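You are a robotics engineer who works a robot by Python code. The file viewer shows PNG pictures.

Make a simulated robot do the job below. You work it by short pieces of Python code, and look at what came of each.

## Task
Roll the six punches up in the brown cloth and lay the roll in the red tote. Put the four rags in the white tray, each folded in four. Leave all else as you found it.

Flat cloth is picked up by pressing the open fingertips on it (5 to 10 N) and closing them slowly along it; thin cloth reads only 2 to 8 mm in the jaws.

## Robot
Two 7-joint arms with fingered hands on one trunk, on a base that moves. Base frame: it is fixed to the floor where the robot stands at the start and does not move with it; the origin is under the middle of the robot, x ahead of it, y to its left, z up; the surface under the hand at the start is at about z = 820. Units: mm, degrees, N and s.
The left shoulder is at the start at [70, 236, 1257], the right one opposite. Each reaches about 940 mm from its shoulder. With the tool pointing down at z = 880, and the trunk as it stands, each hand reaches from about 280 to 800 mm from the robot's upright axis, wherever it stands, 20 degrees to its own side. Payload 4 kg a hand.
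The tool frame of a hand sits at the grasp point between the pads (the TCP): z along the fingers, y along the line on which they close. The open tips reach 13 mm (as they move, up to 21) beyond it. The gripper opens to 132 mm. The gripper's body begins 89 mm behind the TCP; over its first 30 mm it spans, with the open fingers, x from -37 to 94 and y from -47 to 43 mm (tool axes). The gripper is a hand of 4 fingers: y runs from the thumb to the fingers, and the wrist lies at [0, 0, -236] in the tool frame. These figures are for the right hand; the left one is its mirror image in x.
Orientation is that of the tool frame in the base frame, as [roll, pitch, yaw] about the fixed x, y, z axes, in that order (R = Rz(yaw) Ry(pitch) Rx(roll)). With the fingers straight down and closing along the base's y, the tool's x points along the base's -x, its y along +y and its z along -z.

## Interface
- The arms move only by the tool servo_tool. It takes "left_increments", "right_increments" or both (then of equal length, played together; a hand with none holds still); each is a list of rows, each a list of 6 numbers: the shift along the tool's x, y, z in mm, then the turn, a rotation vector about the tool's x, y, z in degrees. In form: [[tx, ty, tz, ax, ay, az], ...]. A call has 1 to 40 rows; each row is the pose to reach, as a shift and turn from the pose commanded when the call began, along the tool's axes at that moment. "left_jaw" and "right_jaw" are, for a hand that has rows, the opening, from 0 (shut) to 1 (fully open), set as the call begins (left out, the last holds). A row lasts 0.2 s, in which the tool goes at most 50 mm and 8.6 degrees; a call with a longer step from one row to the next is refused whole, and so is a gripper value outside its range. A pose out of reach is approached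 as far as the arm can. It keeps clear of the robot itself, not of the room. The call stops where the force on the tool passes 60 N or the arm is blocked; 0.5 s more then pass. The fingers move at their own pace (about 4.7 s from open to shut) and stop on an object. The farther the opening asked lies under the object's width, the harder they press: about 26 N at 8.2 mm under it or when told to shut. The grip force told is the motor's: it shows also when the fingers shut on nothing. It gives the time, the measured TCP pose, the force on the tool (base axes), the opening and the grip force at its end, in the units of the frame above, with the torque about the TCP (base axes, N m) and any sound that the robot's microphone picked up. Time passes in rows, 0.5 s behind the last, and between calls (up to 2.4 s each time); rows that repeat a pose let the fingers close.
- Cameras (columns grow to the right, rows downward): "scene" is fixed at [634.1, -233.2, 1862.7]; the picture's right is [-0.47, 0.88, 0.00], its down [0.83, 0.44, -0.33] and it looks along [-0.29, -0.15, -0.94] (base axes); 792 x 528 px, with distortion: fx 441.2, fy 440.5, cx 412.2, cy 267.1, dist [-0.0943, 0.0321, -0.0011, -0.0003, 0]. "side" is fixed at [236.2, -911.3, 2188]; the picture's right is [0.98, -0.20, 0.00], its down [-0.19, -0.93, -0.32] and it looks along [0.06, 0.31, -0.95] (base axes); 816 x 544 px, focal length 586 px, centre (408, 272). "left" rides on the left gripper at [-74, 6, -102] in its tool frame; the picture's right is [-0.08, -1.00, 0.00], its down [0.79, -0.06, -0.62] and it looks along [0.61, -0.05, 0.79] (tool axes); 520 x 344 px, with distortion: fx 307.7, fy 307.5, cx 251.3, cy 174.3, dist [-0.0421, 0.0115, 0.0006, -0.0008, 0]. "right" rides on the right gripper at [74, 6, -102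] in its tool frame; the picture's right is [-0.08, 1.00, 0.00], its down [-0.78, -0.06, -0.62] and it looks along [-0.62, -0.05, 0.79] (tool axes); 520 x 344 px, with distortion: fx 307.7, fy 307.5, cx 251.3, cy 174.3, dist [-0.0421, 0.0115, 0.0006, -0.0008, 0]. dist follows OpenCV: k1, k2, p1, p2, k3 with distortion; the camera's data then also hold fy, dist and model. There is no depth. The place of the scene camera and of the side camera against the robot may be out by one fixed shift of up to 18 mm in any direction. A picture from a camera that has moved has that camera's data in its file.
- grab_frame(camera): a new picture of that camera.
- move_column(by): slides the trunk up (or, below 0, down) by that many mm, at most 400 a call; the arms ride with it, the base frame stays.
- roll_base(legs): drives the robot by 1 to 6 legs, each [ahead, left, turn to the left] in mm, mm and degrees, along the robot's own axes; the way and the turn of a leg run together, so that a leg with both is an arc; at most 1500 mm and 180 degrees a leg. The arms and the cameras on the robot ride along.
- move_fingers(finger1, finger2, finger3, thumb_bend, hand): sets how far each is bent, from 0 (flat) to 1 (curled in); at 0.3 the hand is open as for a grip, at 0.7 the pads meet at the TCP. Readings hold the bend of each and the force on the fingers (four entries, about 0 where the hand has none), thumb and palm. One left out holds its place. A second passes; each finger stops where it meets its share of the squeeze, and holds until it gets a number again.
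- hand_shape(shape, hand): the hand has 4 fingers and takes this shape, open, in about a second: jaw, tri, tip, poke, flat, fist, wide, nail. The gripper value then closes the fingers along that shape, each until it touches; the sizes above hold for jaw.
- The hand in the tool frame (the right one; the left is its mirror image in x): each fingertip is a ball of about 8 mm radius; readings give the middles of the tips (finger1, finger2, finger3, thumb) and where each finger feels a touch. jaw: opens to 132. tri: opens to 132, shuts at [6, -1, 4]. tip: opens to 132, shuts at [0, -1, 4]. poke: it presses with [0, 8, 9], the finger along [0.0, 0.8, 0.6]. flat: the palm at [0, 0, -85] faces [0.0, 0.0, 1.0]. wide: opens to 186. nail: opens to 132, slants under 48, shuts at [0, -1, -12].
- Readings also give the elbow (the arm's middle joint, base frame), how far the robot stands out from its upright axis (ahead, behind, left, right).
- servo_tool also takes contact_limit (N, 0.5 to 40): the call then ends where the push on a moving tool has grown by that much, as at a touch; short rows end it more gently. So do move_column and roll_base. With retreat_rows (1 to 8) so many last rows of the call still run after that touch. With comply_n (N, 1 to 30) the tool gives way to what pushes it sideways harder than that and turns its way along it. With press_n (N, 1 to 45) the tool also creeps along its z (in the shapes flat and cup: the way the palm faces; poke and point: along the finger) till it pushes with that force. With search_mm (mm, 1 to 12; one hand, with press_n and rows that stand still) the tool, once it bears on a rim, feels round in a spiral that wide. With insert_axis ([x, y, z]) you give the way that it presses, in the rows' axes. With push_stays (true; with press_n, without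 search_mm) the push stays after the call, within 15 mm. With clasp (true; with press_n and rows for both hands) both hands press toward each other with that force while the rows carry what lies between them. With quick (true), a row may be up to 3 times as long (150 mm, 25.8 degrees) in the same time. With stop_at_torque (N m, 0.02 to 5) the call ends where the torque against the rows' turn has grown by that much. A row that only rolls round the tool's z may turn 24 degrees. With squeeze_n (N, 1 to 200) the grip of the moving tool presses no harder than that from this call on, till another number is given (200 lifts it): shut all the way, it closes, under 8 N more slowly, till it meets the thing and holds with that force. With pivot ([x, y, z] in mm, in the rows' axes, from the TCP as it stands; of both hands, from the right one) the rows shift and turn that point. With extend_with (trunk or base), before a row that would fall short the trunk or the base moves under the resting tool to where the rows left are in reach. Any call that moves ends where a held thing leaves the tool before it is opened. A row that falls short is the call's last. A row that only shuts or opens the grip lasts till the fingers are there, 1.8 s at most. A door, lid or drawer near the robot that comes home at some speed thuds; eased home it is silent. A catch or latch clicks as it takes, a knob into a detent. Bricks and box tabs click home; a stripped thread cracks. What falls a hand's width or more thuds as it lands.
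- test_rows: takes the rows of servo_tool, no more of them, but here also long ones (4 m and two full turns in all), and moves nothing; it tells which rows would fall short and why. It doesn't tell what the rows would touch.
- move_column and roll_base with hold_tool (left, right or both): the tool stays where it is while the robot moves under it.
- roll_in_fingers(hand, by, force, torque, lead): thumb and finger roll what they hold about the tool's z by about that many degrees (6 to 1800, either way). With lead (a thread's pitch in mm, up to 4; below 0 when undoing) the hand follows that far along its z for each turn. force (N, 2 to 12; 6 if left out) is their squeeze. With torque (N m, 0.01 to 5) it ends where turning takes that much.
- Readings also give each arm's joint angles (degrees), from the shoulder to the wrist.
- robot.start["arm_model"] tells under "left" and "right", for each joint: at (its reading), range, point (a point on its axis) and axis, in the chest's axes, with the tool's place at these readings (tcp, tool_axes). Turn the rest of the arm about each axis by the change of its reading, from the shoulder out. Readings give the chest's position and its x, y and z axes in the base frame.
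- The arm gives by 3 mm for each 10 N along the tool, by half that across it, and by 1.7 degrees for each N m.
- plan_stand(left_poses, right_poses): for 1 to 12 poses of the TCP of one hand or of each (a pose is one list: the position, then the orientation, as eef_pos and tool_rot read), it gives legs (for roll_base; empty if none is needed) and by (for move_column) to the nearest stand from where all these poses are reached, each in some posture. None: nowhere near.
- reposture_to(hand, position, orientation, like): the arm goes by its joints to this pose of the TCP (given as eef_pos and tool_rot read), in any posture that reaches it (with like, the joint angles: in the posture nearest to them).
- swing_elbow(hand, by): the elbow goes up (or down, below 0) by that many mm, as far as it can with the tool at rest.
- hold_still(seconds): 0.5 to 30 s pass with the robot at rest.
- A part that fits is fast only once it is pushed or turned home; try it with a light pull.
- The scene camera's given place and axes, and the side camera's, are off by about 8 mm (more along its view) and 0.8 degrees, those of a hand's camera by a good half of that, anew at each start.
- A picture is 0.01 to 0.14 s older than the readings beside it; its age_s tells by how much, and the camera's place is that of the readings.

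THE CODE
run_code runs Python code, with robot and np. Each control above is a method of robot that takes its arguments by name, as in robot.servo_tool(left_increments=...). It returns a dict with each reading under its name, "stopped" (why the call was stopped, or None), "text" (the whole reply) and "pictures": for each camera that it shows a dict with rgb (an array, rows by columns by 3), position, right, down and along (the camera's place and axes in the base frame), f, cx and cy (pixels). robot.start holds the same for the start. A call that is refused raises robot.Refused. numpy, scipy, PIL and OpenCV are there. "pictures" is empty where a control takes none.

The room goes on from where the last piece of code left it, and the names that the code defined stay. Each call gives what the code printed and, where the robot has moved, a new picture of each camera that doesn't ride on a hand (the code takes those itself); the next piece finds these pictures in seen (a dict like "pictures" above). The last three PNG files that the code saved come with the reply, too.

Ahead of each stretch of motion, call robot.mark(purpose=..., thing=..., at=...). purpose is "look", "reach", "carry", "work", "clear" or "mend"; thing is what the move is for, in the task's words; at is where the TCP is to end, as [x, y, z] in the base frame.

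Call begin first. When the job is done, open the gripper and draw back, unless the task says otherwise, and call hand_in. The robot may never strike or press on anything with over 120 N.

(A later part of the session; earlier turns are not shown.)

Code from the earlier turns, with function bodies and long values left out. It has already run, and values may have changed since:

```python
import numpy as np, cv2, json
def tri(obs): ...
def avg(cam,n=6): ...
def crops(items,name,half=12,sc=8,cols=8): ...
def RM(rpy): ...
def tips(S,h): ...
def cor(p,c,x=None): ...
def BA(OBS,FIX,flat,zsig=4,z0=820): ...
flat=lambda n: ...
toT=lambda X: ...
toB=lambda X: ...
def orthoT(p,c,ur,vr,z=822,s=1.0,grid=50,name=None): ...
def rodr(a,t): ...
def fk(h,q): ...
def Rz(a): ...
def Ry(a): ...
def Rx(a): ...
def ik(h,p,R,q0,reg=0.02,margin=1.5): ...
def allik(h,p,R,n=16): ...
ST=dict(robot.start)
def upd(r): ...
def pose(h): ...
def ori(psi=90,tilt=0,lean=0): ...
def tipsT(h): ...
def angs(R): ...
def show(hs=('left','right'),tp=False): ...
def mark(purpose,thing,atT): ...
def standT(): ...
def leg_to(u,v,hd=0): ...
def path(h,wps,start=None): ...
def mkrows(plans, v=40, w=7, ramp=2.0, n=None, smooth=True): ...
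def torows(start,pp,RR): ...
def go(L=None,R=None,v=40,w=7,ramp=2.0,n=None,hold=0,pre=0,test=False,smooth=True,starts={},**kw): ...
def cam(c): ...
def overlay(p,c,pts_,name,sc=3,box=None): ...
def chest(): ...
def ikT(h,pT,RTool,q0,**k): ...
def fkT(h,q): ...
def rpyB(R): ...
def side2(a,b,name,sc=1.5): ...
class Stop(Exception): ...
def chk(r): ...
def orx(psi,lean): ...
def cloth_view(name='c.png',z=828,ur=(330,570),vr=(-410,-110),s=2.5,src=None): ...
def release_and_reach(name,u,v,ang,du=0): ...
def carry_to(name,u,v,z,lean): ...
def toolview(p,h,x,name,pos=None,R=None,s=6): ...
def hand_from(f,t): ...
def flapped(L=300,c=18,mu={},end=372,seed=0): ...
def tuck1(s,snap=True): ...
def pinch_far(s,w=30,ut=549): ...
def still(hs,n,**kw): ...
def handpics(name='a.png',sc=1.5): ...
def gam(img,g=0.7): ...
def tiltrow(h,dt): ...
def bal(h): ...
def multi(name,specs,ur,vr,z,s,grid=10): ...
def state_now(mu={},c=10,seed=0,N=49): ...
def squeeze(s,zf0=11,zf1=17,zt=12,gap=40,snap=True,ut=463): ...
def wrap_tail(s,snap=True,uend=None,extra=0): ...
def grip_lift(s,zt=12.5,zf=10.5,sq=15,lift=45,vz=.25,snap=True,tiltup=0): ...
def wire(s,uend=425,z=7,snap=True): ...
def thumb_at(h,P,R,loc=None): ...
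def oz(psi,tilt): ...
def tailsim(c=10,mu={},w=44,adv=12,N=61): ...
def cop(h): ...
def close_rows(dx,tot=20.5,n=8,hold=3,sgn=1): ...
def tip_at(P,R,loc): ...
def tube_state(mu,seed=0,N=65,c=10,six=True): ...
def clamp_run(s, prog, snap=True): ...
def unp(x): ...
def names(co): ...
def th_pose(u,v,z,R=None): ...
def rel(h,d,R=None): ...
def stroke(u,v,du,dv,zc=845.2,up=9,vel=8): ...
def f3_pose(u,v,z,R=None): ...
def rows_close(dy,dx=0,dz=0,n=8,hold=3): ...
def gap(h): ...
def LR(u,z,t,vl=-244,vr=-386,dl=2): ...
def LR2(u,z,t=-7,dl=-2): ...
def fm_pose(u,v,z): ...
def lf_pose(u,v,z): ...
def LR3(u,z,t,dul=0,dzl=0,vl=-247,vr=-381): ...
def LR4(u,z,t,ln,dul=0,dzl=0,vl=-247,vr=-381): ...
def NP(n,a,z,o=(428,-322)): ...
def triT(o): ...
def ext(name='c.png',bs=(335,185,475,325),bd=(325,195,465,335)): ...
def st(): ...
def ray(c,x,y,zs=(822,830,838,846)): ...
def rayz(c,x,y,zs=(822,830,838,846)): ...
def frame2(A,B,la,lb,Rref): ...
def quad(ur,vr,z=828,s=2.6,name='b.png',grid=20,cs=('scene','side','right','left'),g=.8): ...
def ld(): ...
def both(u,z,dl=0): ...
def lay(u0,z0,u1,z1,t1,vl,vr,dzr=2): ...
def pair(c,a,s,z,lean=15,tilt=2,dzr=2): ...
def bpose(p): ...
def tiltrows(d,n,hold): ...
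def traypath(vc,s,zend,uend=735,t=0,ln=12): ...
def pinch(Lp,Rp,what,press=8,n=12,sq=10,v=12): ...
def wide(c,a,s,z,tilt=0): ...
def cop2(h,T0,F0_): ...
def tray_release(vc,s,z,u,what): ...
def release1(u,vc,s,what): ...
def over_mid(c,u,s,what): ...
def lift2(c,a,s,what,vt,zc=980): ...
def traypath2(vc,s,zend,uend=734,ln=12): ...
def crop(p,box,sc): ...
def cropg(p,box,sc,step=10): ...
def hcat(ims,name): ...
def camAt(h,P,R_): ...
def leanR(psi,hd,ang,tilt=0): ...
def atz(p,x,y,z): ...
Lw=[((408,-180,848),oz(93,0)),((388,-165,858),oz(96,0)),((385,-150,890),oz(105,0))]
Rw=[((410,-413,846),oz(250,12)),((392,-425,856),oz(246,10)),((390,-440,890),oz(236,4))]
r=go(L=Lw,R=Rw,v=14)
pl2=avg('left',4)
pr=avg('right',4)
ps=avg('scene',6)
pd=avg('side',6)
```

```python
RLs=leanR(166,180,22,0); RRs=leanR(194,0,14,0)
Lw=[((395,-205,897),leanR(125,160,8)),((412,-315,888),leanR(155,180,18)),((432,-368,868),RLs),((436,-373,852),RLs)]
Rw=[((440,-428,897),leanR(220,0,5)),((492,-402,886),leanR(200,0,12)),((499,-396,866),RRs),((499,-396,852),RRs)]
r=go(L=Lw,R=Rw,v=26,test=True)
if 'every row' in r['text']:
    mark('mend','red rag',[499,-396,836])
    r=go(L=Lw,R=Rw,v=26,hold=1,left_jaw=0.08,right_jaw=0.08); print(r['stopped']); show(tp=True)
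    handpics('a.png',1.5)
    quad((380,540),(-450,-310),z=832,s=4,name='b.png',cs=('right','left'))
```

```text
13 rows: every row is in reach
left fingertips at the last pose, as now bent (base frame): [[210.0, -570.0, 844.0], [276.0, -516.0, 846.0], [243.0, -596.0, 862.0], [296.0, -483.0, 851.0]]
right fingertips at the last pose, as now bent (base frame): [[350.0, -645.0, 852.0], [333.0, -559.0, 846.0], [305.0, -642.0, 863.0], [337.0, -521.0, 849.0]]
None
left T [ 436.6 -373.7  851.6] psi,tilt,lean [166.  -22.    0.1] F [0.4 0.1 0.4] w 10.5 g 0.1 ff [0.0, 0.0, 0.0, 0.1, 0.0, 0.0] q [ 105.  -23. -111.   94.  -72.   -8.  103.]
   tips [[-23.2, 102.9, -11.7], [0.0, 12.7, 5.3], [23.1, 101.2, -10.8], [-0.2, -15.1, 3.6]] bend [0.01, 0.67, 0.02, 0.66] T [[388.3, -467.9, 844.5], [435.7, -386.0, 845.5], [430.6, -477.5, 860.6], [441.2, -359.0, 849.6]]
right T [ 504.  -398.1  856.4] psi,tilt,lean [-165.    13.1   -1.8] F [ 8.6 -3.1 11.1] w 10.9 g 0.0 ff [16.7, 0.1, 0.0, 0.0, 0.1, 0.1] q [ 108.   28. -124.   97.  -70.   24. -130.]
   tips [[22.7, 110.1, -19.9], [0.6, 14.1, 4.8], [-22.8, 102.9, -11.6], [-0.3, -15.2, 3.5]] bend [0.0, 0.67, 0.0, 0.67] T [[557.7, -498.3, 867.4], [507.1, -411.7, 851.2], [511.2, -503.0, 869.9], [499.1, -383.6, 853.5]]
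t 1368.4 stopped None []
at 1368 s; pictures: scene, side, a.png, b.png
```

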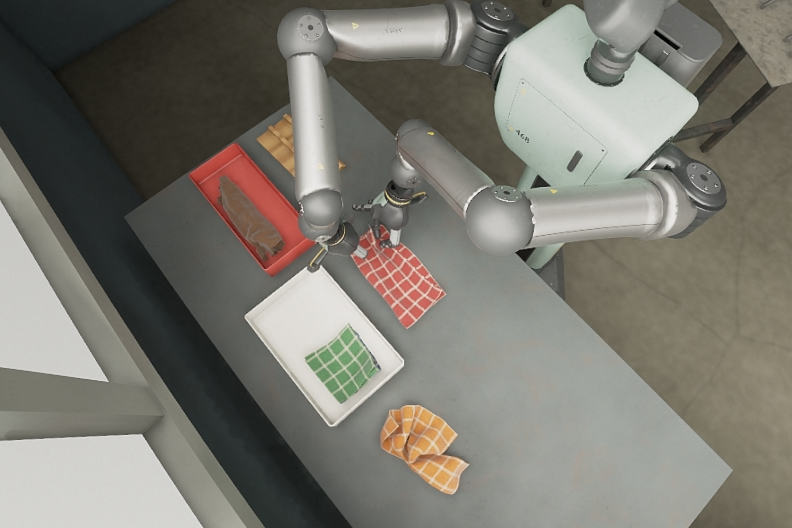

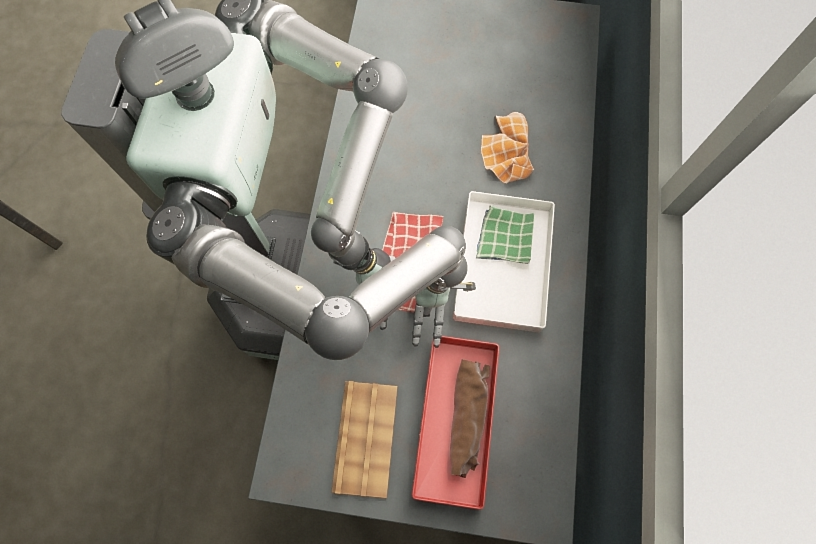

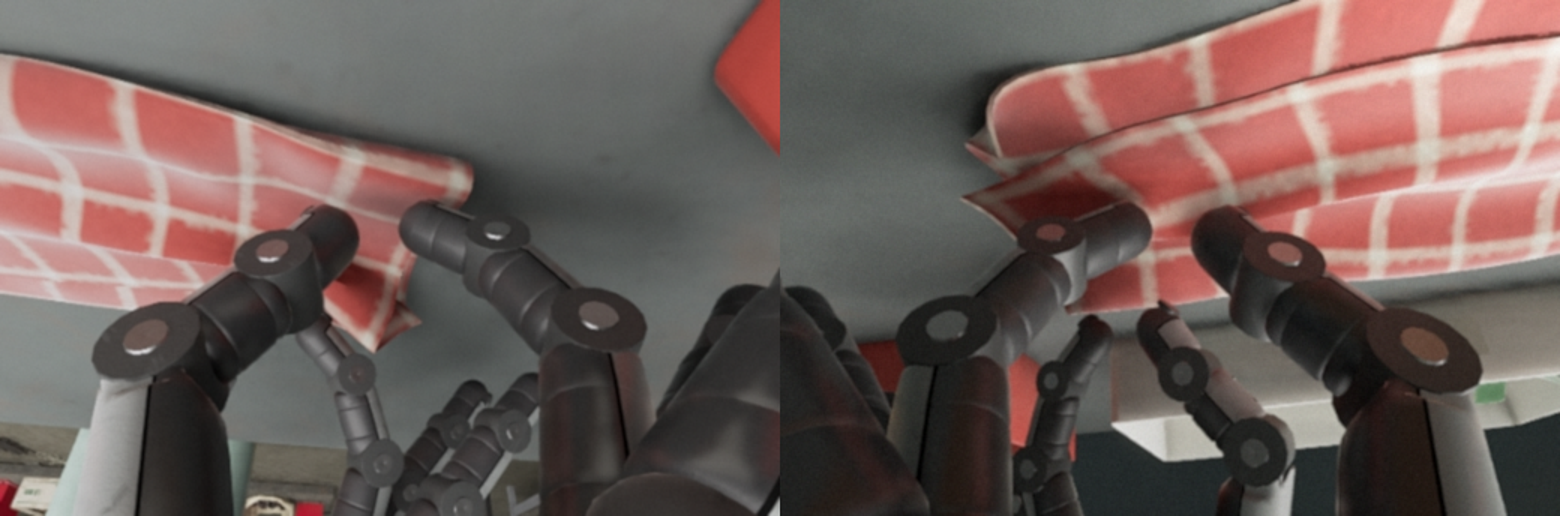

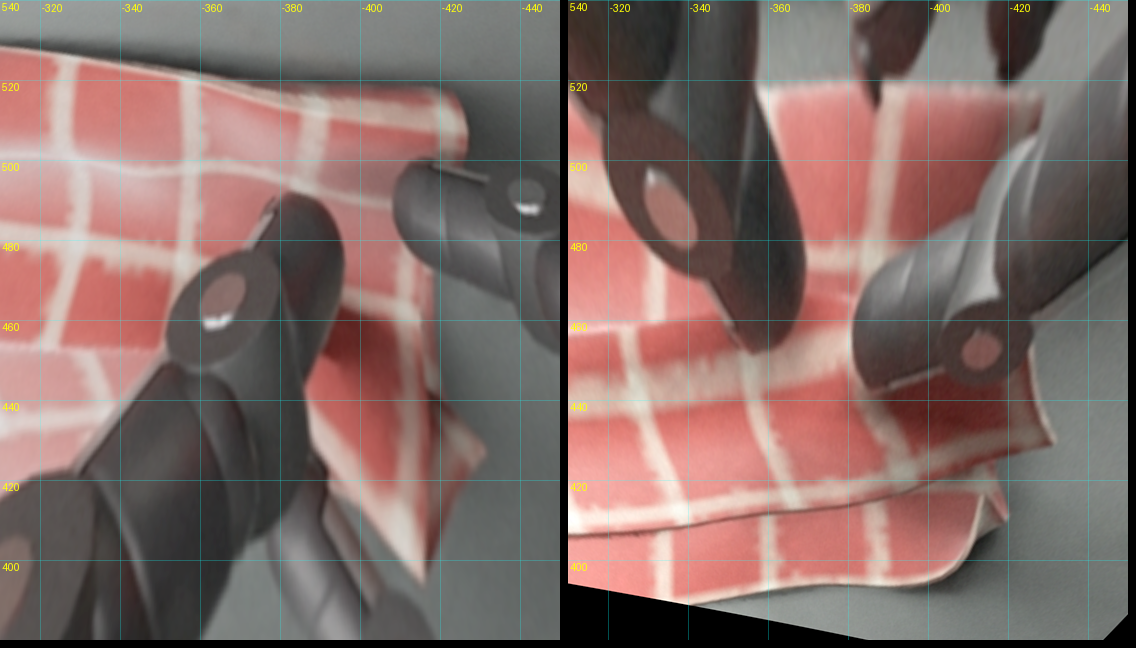

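```python
mark('mend','red rag',[497,-390,862])
RRs2=leanR(176,0,14,0)
r=go(R=[((504,-397,880),RRs),((500,-393,886),leanR(185,0,14,0)),((496,-390,880),RRs2),((496,-390,860),RRs2)],v=12,w=6,hold=1); print(r['stopped']); show(tp=True)
quad((520,820),(-850,-90),z=865,s=1.1,name='b.png',cs=('scene','side'))
handpics('a.png',1.5)
```

```text
None
left T [ 436.9 -373.1  851.6] psi,tilt,lean [166.  -21.9   0.1] F [-0.   0.1  0.5] w 10.5 g 0.1 ff [0.0, 0.0, 0.1, 0.0, 0.1, 0.0] q [ 105.  -23. -111.   94.  -72.   -8.  103.]
   tips [[-23.2, 102.9, -11.7], [0.0, 12.7, 5.3], [23.1, 101.2, -10.8], [-0.2, -15.1, 3.6]] bend [0.01, 0.67, 0.02, 0.66] T [[388.5, -467.3, 844.5], [436.0, -385.4, 845.5], [430.9, -476.9, 860.6], [441.5, -358.4, 849.6]]
right T [ 495.5 -387.1  859.2] psi,tilt,lean [176.7  14.6   0.7] F [9.1 1.8 8.3] w 10.9 g 0.2 ff [16.5, 0.1, 0.0, 0.0, 0.0, 0.0] q [ 106.   30. -120.   98.  -72.   24. -112.]
   tips [[22.7, 101.4, -12.2], [0.6, 14.1, 4.8], [-22.8, 102.9, -11.6], [-0.3, -15.2, 3.5]] bend [0.01, 0.67, 0.0, 0.67] T [[514.9, -489.8, 865.5], [494.1, -401.2, 854.4], [470.7, -488.8, 876.3], [495.2, -371.9, 855.9]]
t 1370.9 stopped None []
at 1371 s; pictures: scene, side, b.png, a.png
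```

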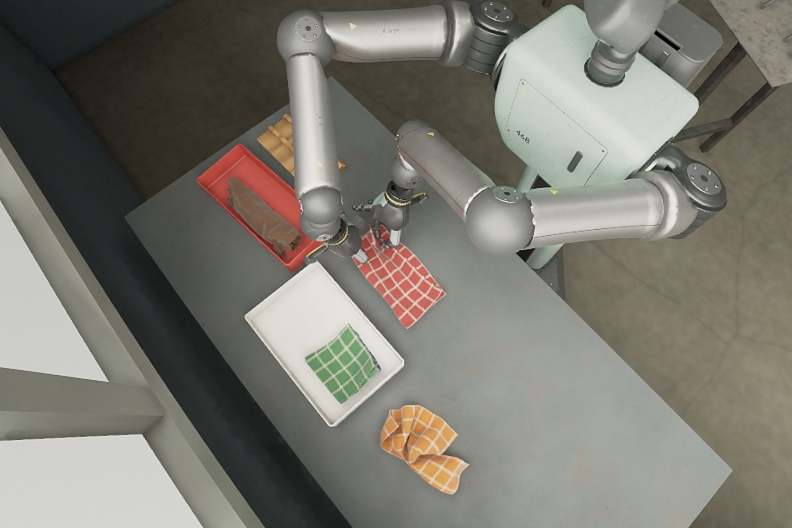

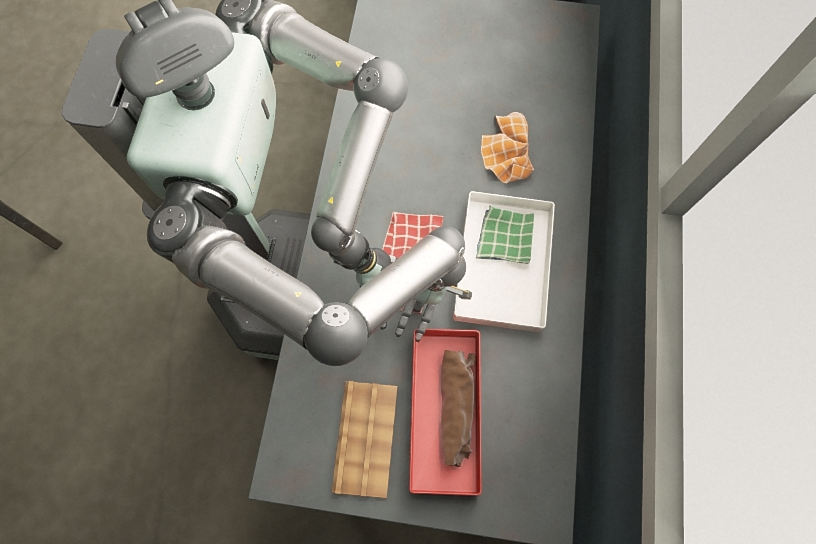

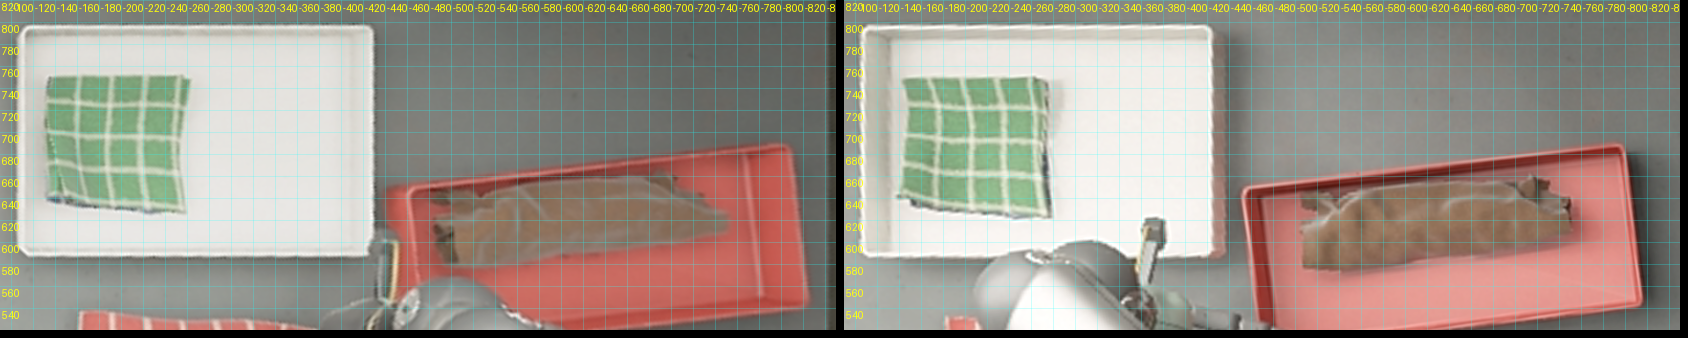

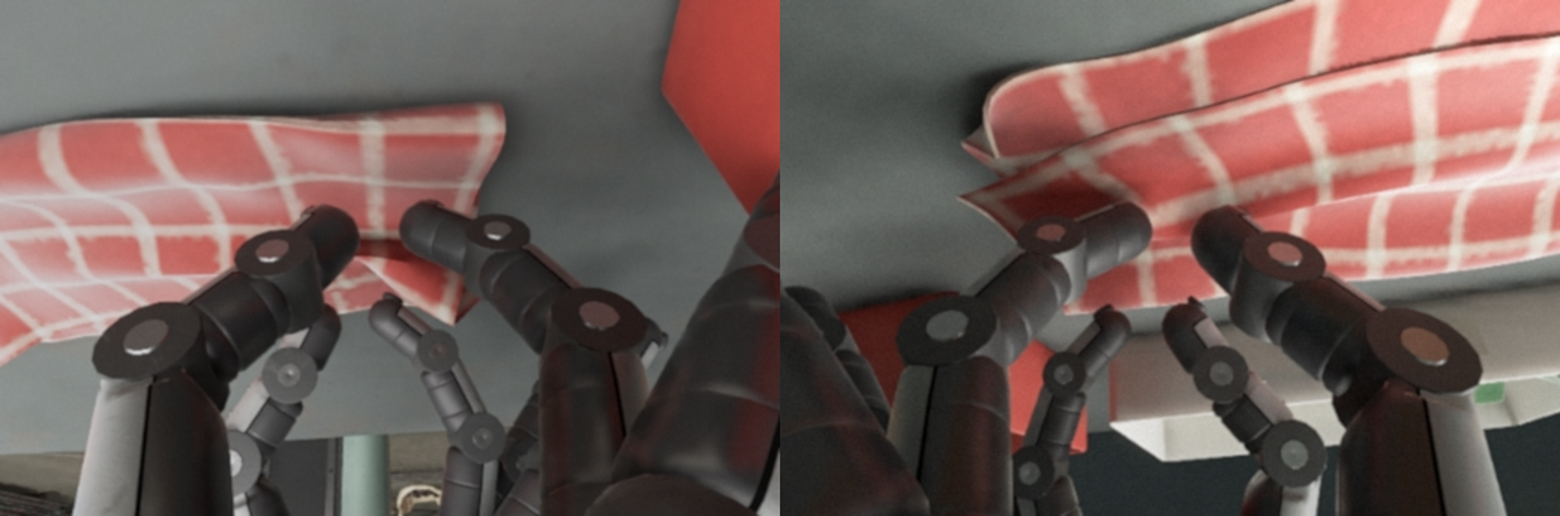

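```python
ps_old,pd_old=ps,pd
ps=avg('scene',5); pd=avg('side',5)
hcat([cropg(pd_old,(395,315,515,520),4.5,20),cropg(pd,(395,315,515,520),4.5,20)],'a.png')
hcat([cropg(ps_old,(180,130,340,290),5.5,20),cropg(ps,(180,130,340,290),5.5,20)],'b.png')
print(ST['right_touch'])
```

```text
[[19.0, 106.5, -11.8], None, None, None]
at 1371 s; pictures: a.png, b.png
```

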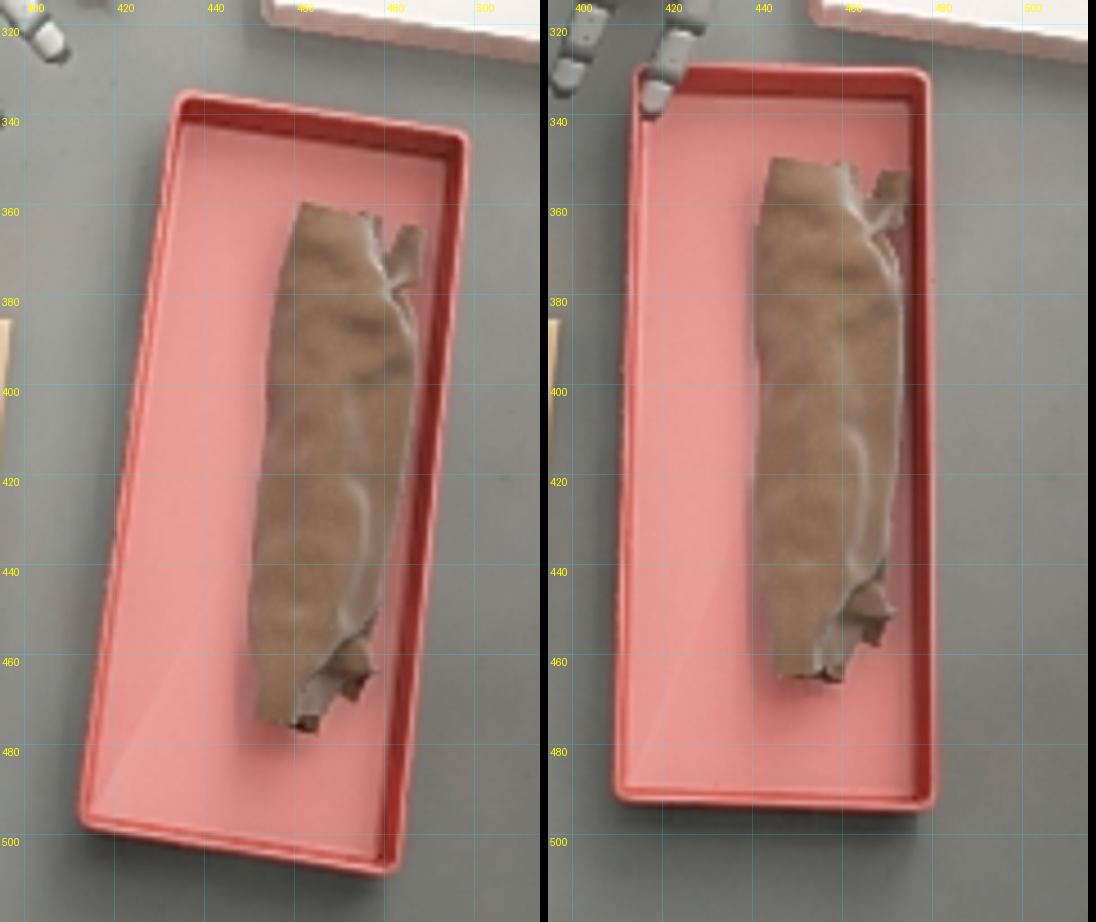

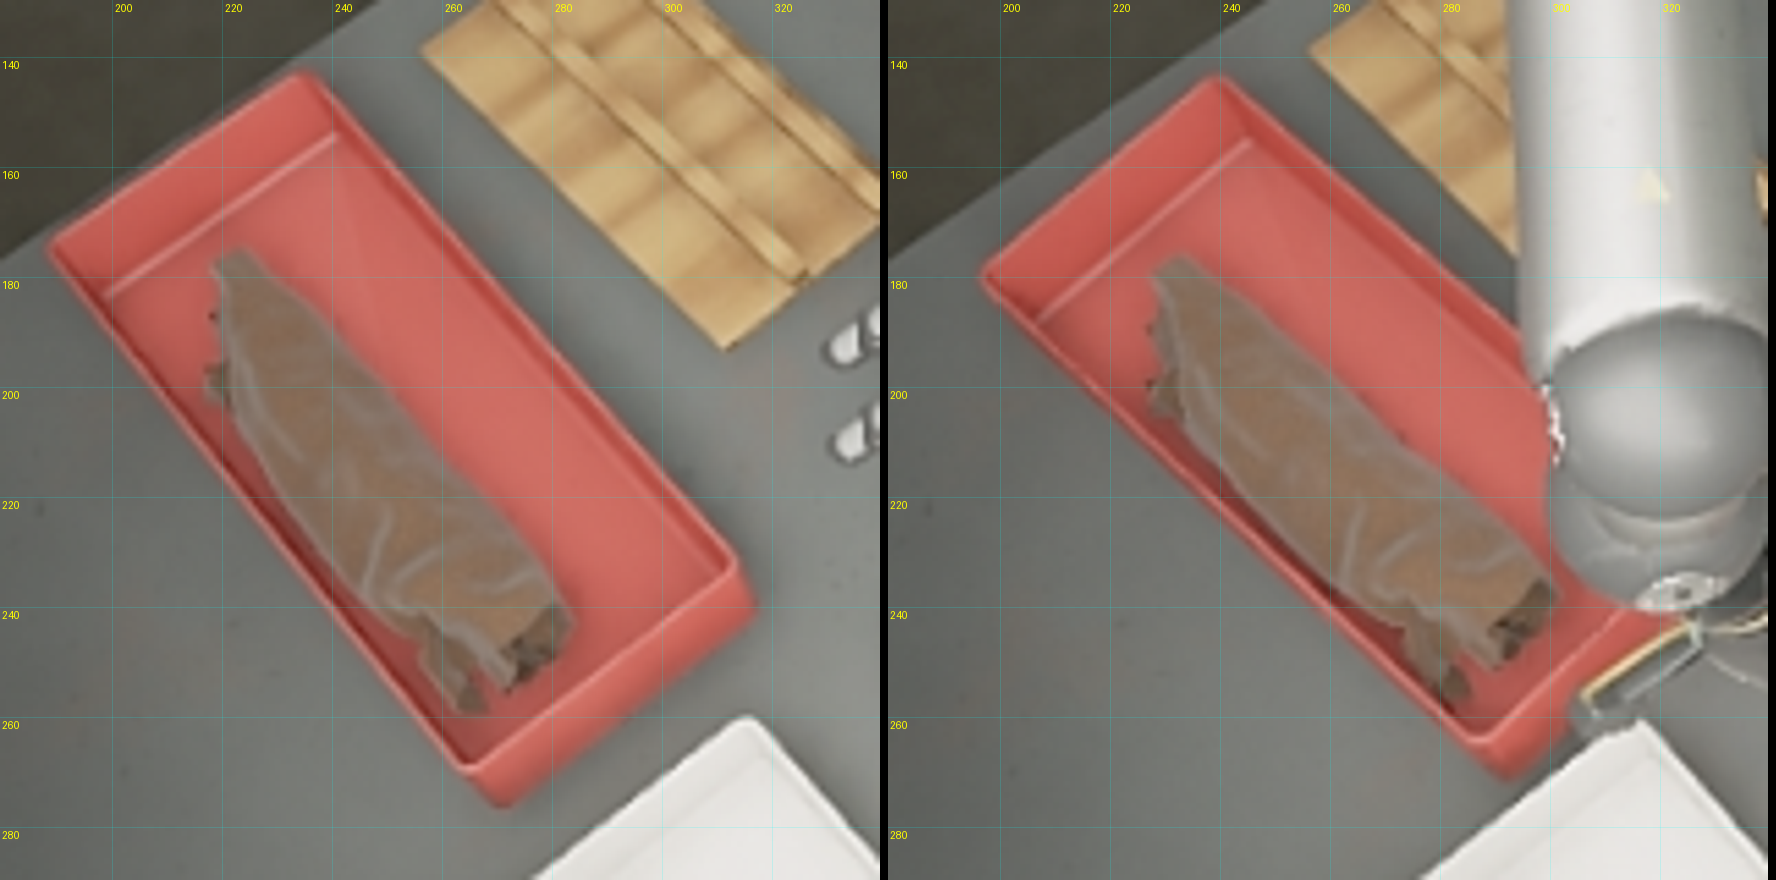

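```python
S=cor(ps,'scene'); D=cor(pd,'side')
old={'NL':((433,334),(314,232)),'FL':((499,343.5),(264.5,271)),'FR':((483,509.5),(187.5,175)),'NR':((411.5,498.5),(235.5,141.5))}
new={'FL':((479.5,329.5),(287,266)),'FR':((481,495.5),(195.5,180)),'NR':((409,493),(239,142.5))}
for k,(a,b) in old.items(): print('old',k,triT([(D,*a),(S,*b)]))
for k,(a,b) in new.items(): print('new',k,triT([(D,*a),(S,*b)]))
print('new NL',atz(D,413.5,328,882))
```

```text
old NL (array([ 548.5, -478.9,  879.2]), array([1.9, 1.9]))
old FL (array([ 696. , -478.2,  877.4]), array([0.4, 0.4]))
old FR (array([ 697.2, -826.5,  873.2]), array([0.2, 0.2]))
old NR (array([ 548.4, -826.9,  874. ]), array([0.2, 0.2]))
new FL (array([ 649.3, -452.9,  878.2]), array([0.4, 0.4]))
new FR (array([ 689.9, -800.2,  872.5]), array([0.3, 0.3]))
new NR (array([ 542.5, -817.2,  874.7]), array([0.6, 0.6]))
new NL [ 502. -472.  882.]
at 1371 s; pictures: none, as the robot has not moved
```

```python
mark('mend','red tote',[553,-464,873])
Rt=oz(186.6,9)
W=[((500,-388,874),RRs2),((502,-390,906),RRs2),((530,-432,914),leanR(182,0,6,5)),((553,-464,898),Rt)]
r=go(R=W,v=[10,16,22,16],test=True)
r=go(R=W,v=[10,16,22,16],hold=1,right_jaw=0.2); print(r['stopped']); show(('right',),tp=True)
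quad((480,720),(-560,-400),z=878,s=3.5,name='b.png',cs=('side','right'))
handpics('a.png',1.5)
```

```text
11 rows: every row is in reach
right fingertips at the last pose, as now bent (base frame): [[354.0, -726.0, 919.0], [353.0, -638.0, 890.0], [309.0, -715.0, 920.0], [361.0, -610.0, 888.0]]
None
right T [ 547.1 -465.6  893.1] psi,tilt,lean [-175.    -0.2   -7.9] F [-0.5  0.9  1.6] w 26.2 g 0.0 ff [0.1, 0.0, 0.1, 0.0, 0.0, 0.0] q [ 116.   34. -128.  103.  -70.   12. -121.]
   tips [[22.7, 101.4, -12.2], [-0.2, 20.7, 4.5], [-22.8, 102.9, -11.6], [-0.1, -23.0, 4.8]] bend [0.01, 0.62, 0.0, 0.62] T [[578.5, -562.0, 918.9], [548.7, -486.7, 891.5], [533.3, -567.5, 918.9], [545.0, -443.6, 885.2]]
t 1374.0 stopped None []
at 1374 s; pictures: scene, side, b.png, a.png
```

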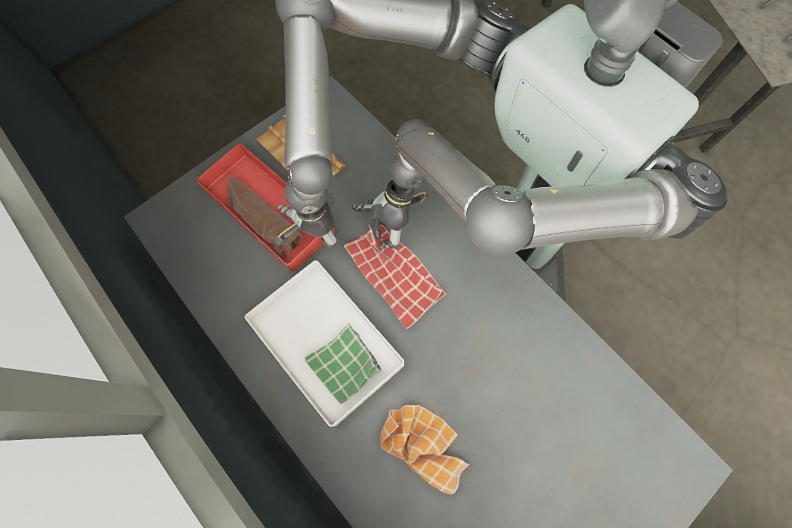

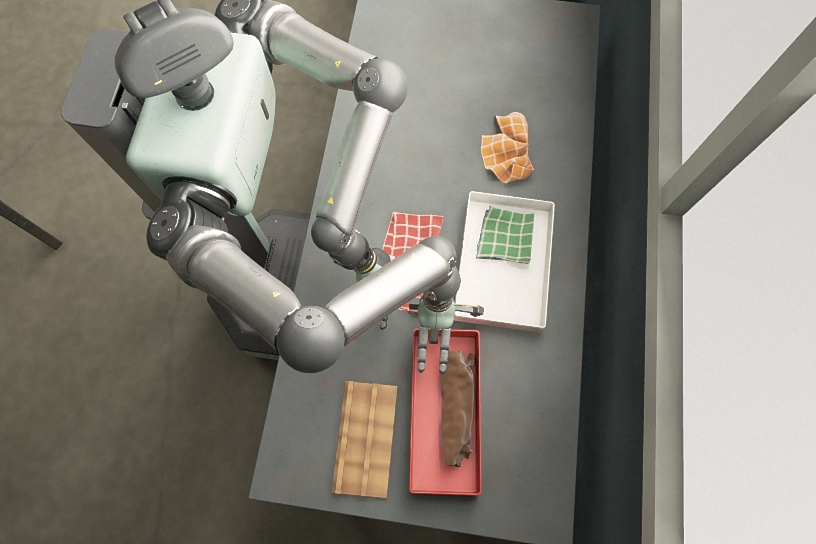

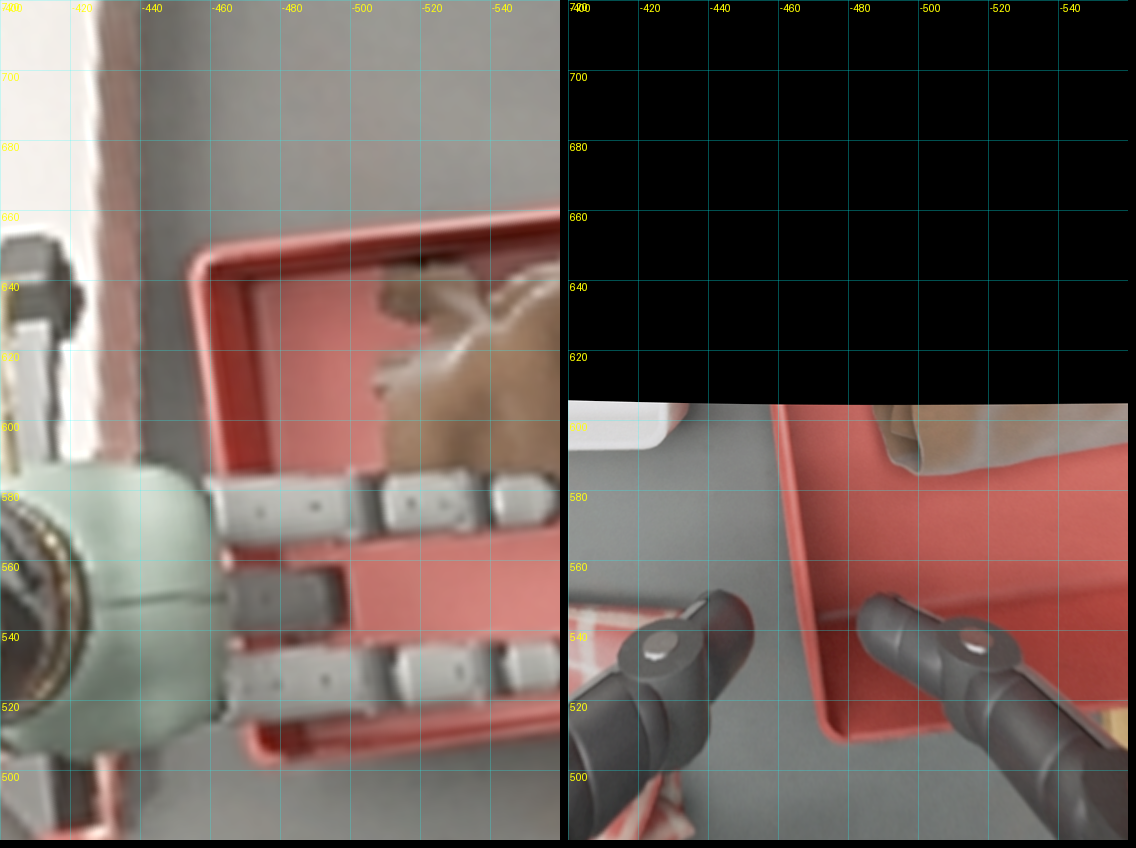

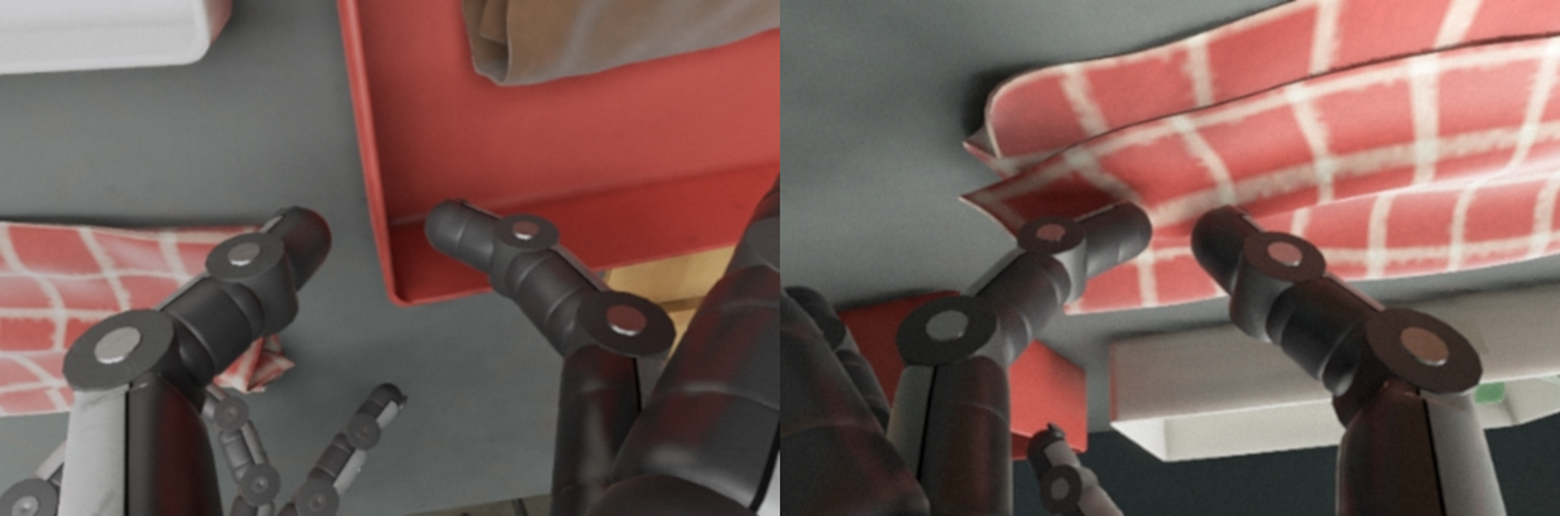

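```python
Rt=oz(186.6,8)
r=go(R=[((553,-465,871),Rt)],v=9,contact_limit=6); chk(r)
r=still(('right',),7,squeeze_n=16,right_jaw=0); chk(r); show(('right',)); print(gap('right'))
p,_=pose('right')
mark('mend','red tote',p+[47,-14.5,0])
r=go(R=[(p+[47.5,-14.5,0],oz(180,8))],v=8,hold=1); print(r['stopped']); show(('right',))
ps=avg('scene',4); pd=avg('side',4)
def blend(a,b): 
    q=dict(a); q['rgb']=((a['rgb'].astype(int)+b['rgb'])//2).astype(np.uint8); return q
hcat([cropg(blend(pd,pd_old),(395,315,515,520),4.5,20),cropg(blend(ps,ps_old),(180,130,340,290),5.5,20)],'a.png')
```

```text
right T [ 552.9 -466.4  870.2] psi,tilt,lean [-173.6   -0.9   -8.5] F [ 0.  -1.9  1.7] w 0.0 g 15.7 ff [0.0, 14.8, 0.0, 0.0, 12.0, 0.0] q [ 114.   33. -129.  101.  -68.   10. -123.]
t 1378.4 stopped None []
14.6
None
right T [ 599.1 -476.2  870.9] psi,tilt,lean [-179.8    0.2   -7.4] F [-3.7  6.8  1.5] w 0.0 g 15.9 ff [0.0, 11.9, 0.0, 0.1, 17.8, 0.0] q [ 111.   30. -129.   88.  -68.   15. -125.]
t 1380.6 stopped None []
at 1381 s; pictures: scene, side, a.png
```

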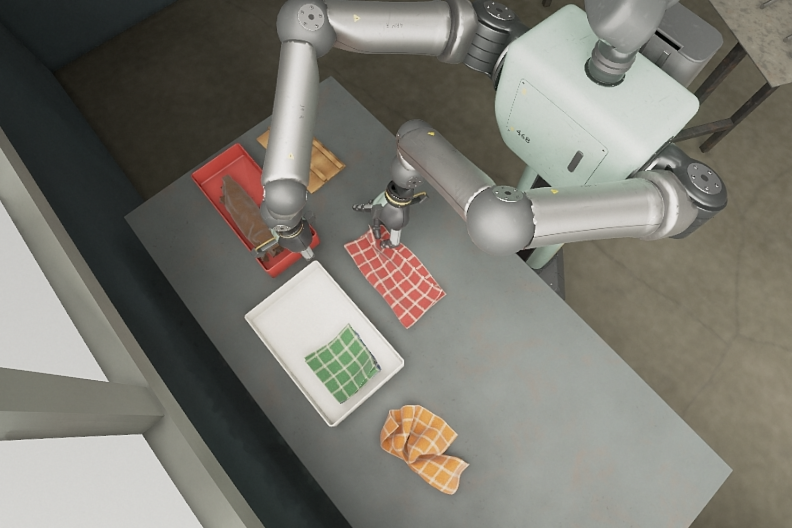

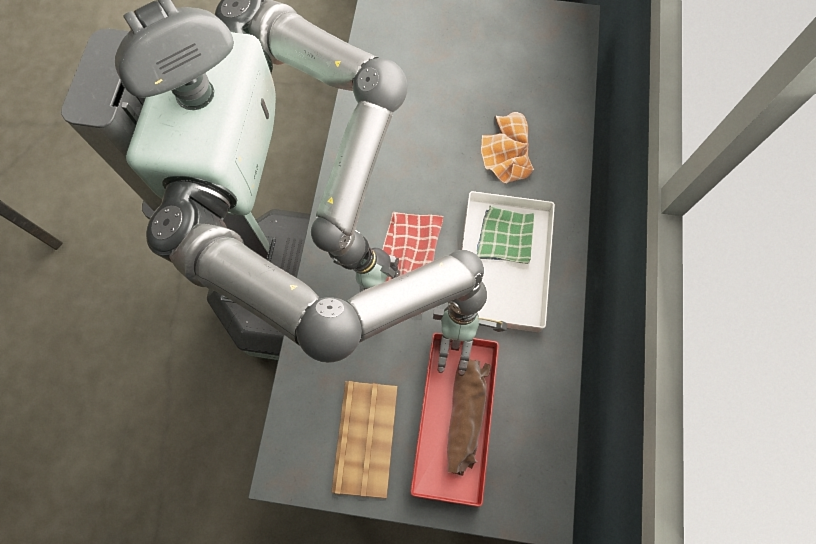

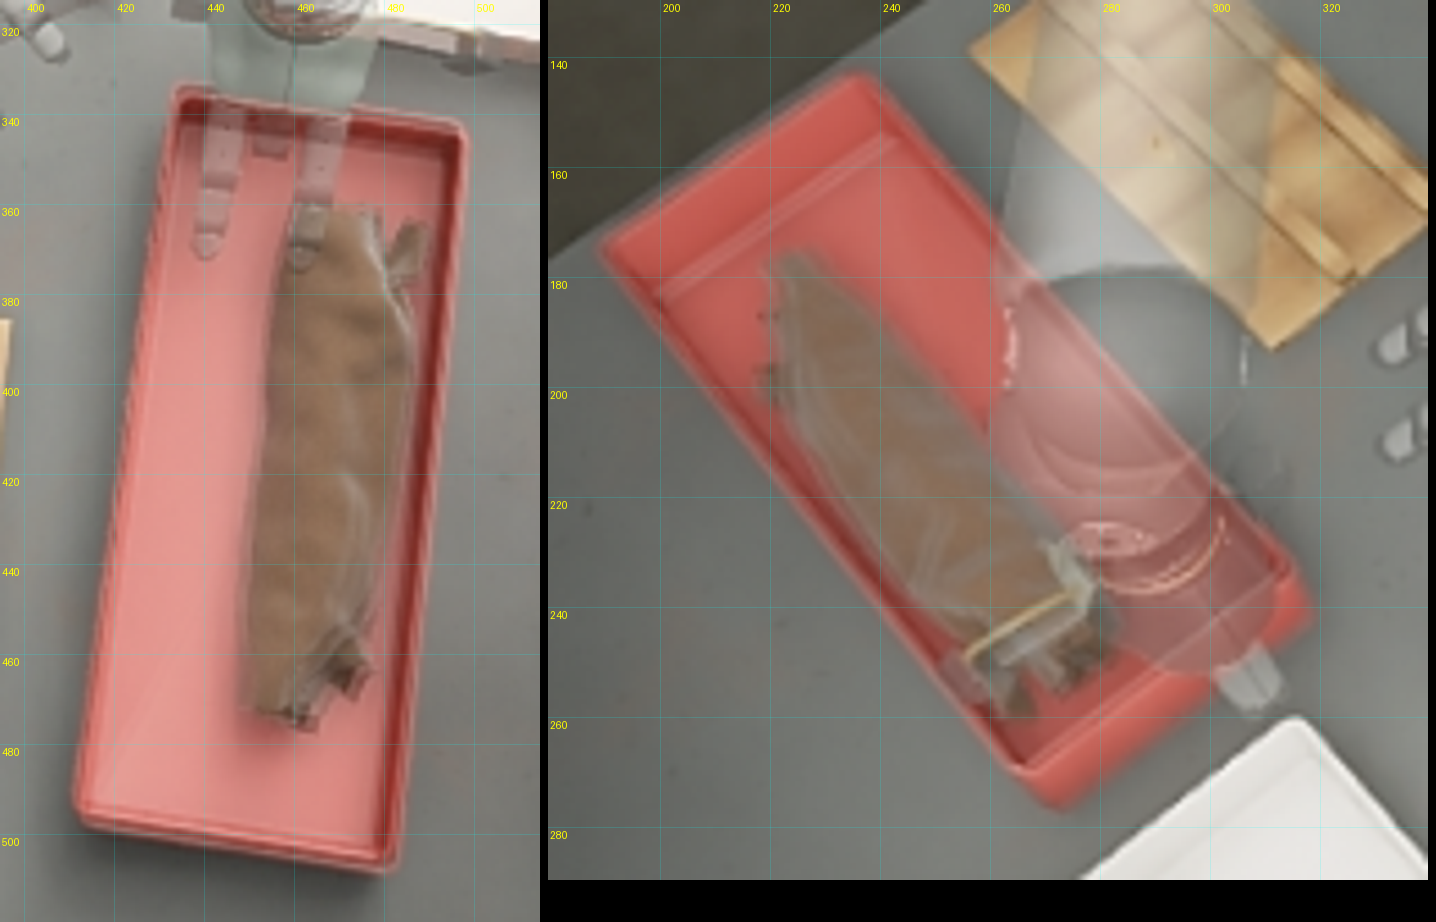

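```python
mark('clear','red tote',[598,-474,912])
r=go(R=[((599,-473,872),oz(180,8))],n=2,hold=3,right_jaw=0.17); print(r['stopped']); show(('right',))
RRs2=leanR(172,0,14,0)
W=[((599,-474,905),oz(180,8)),((560,-440,920),leanR(176,0,5,5)),((500,-395,905),leanR(172,0,12,1)),((492,-390,875),RRs2),((492,-390,856),RRs2)]
mark('mend','red rag',[492,-390,836])
r=go(R=W,v=[14,24,24,18,10],hold=1,right_jaw=0.12); print(r['stopped']); show(tp=True)
handpics('a.png',1.5)
quad((380,540),(-450,-310),z=832,s=4,name='b.png',cs=('right','left'))
```

```text
None
right T [ 600.6 -476.2  872.6] psi,tilt,lean [179.7  -0.2  -8.4] F [-0.4  0.9  1.4] w 23.1 g 0.1 ff [0.0, 0.1, 0.0, 0.0, 0.1, 0.0] q [ 111.   29. -129.   88.  -69.   14. -124.]
t 1382.1 stopped None []
None
left T [ 436.7 -373.3  851.7] psi,tilt,lean [166.  -22.    0.1] F [0.3 0.1 0.7] w 10.5 g 0.0 ff [0.0, 0.0, 0.1, 0.0, 0.0, 0.0] q [ 105.  -23. -111.   94.  -72.   -8.  103.]
   tips [[-23.2, 102.9, -11.7], [0.0, 12.7, 5.3], [23.1, 101.2, -10.8], [-0.2, -15.1, 3.6]] bend [0.01, 0.67, 0.02, 0.66] T [[388.3, -467.5, 844.6], [435.8, -385.6, 845.6], [430.7, -477.1, 860.7], [441.2, -358.6, 849.7]]
right T [ 491.4 -390.7  855.8] psi,tilt,lean [172.   13.9   0.1] F [-0.1  0.8  1.7] w 15.0 g 0.1 ff [0.1, 0.1, 0.0, 0.1, 0.0, 0.0] q [ 108.   30. -123.  100.  -70.   24. -106.]
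   tips [[23.3, 101.5, -11.0], [-0.3, 15.5, 4.6], [-23.0, 98.0, -9.5], [-0.4, -16.6, 4.7]] bend [0.02, 0.66, 0.04, 0.66] T [[502.8, -494.5, 864.2], [487.9, -406.0, 851.9], [458.4, -484.6, 873.7], [492.1, -374.2, 850.8]]
t 1385.5 stopped None []
at 1386 s; pictures: scene, side, a.png, b.png
```

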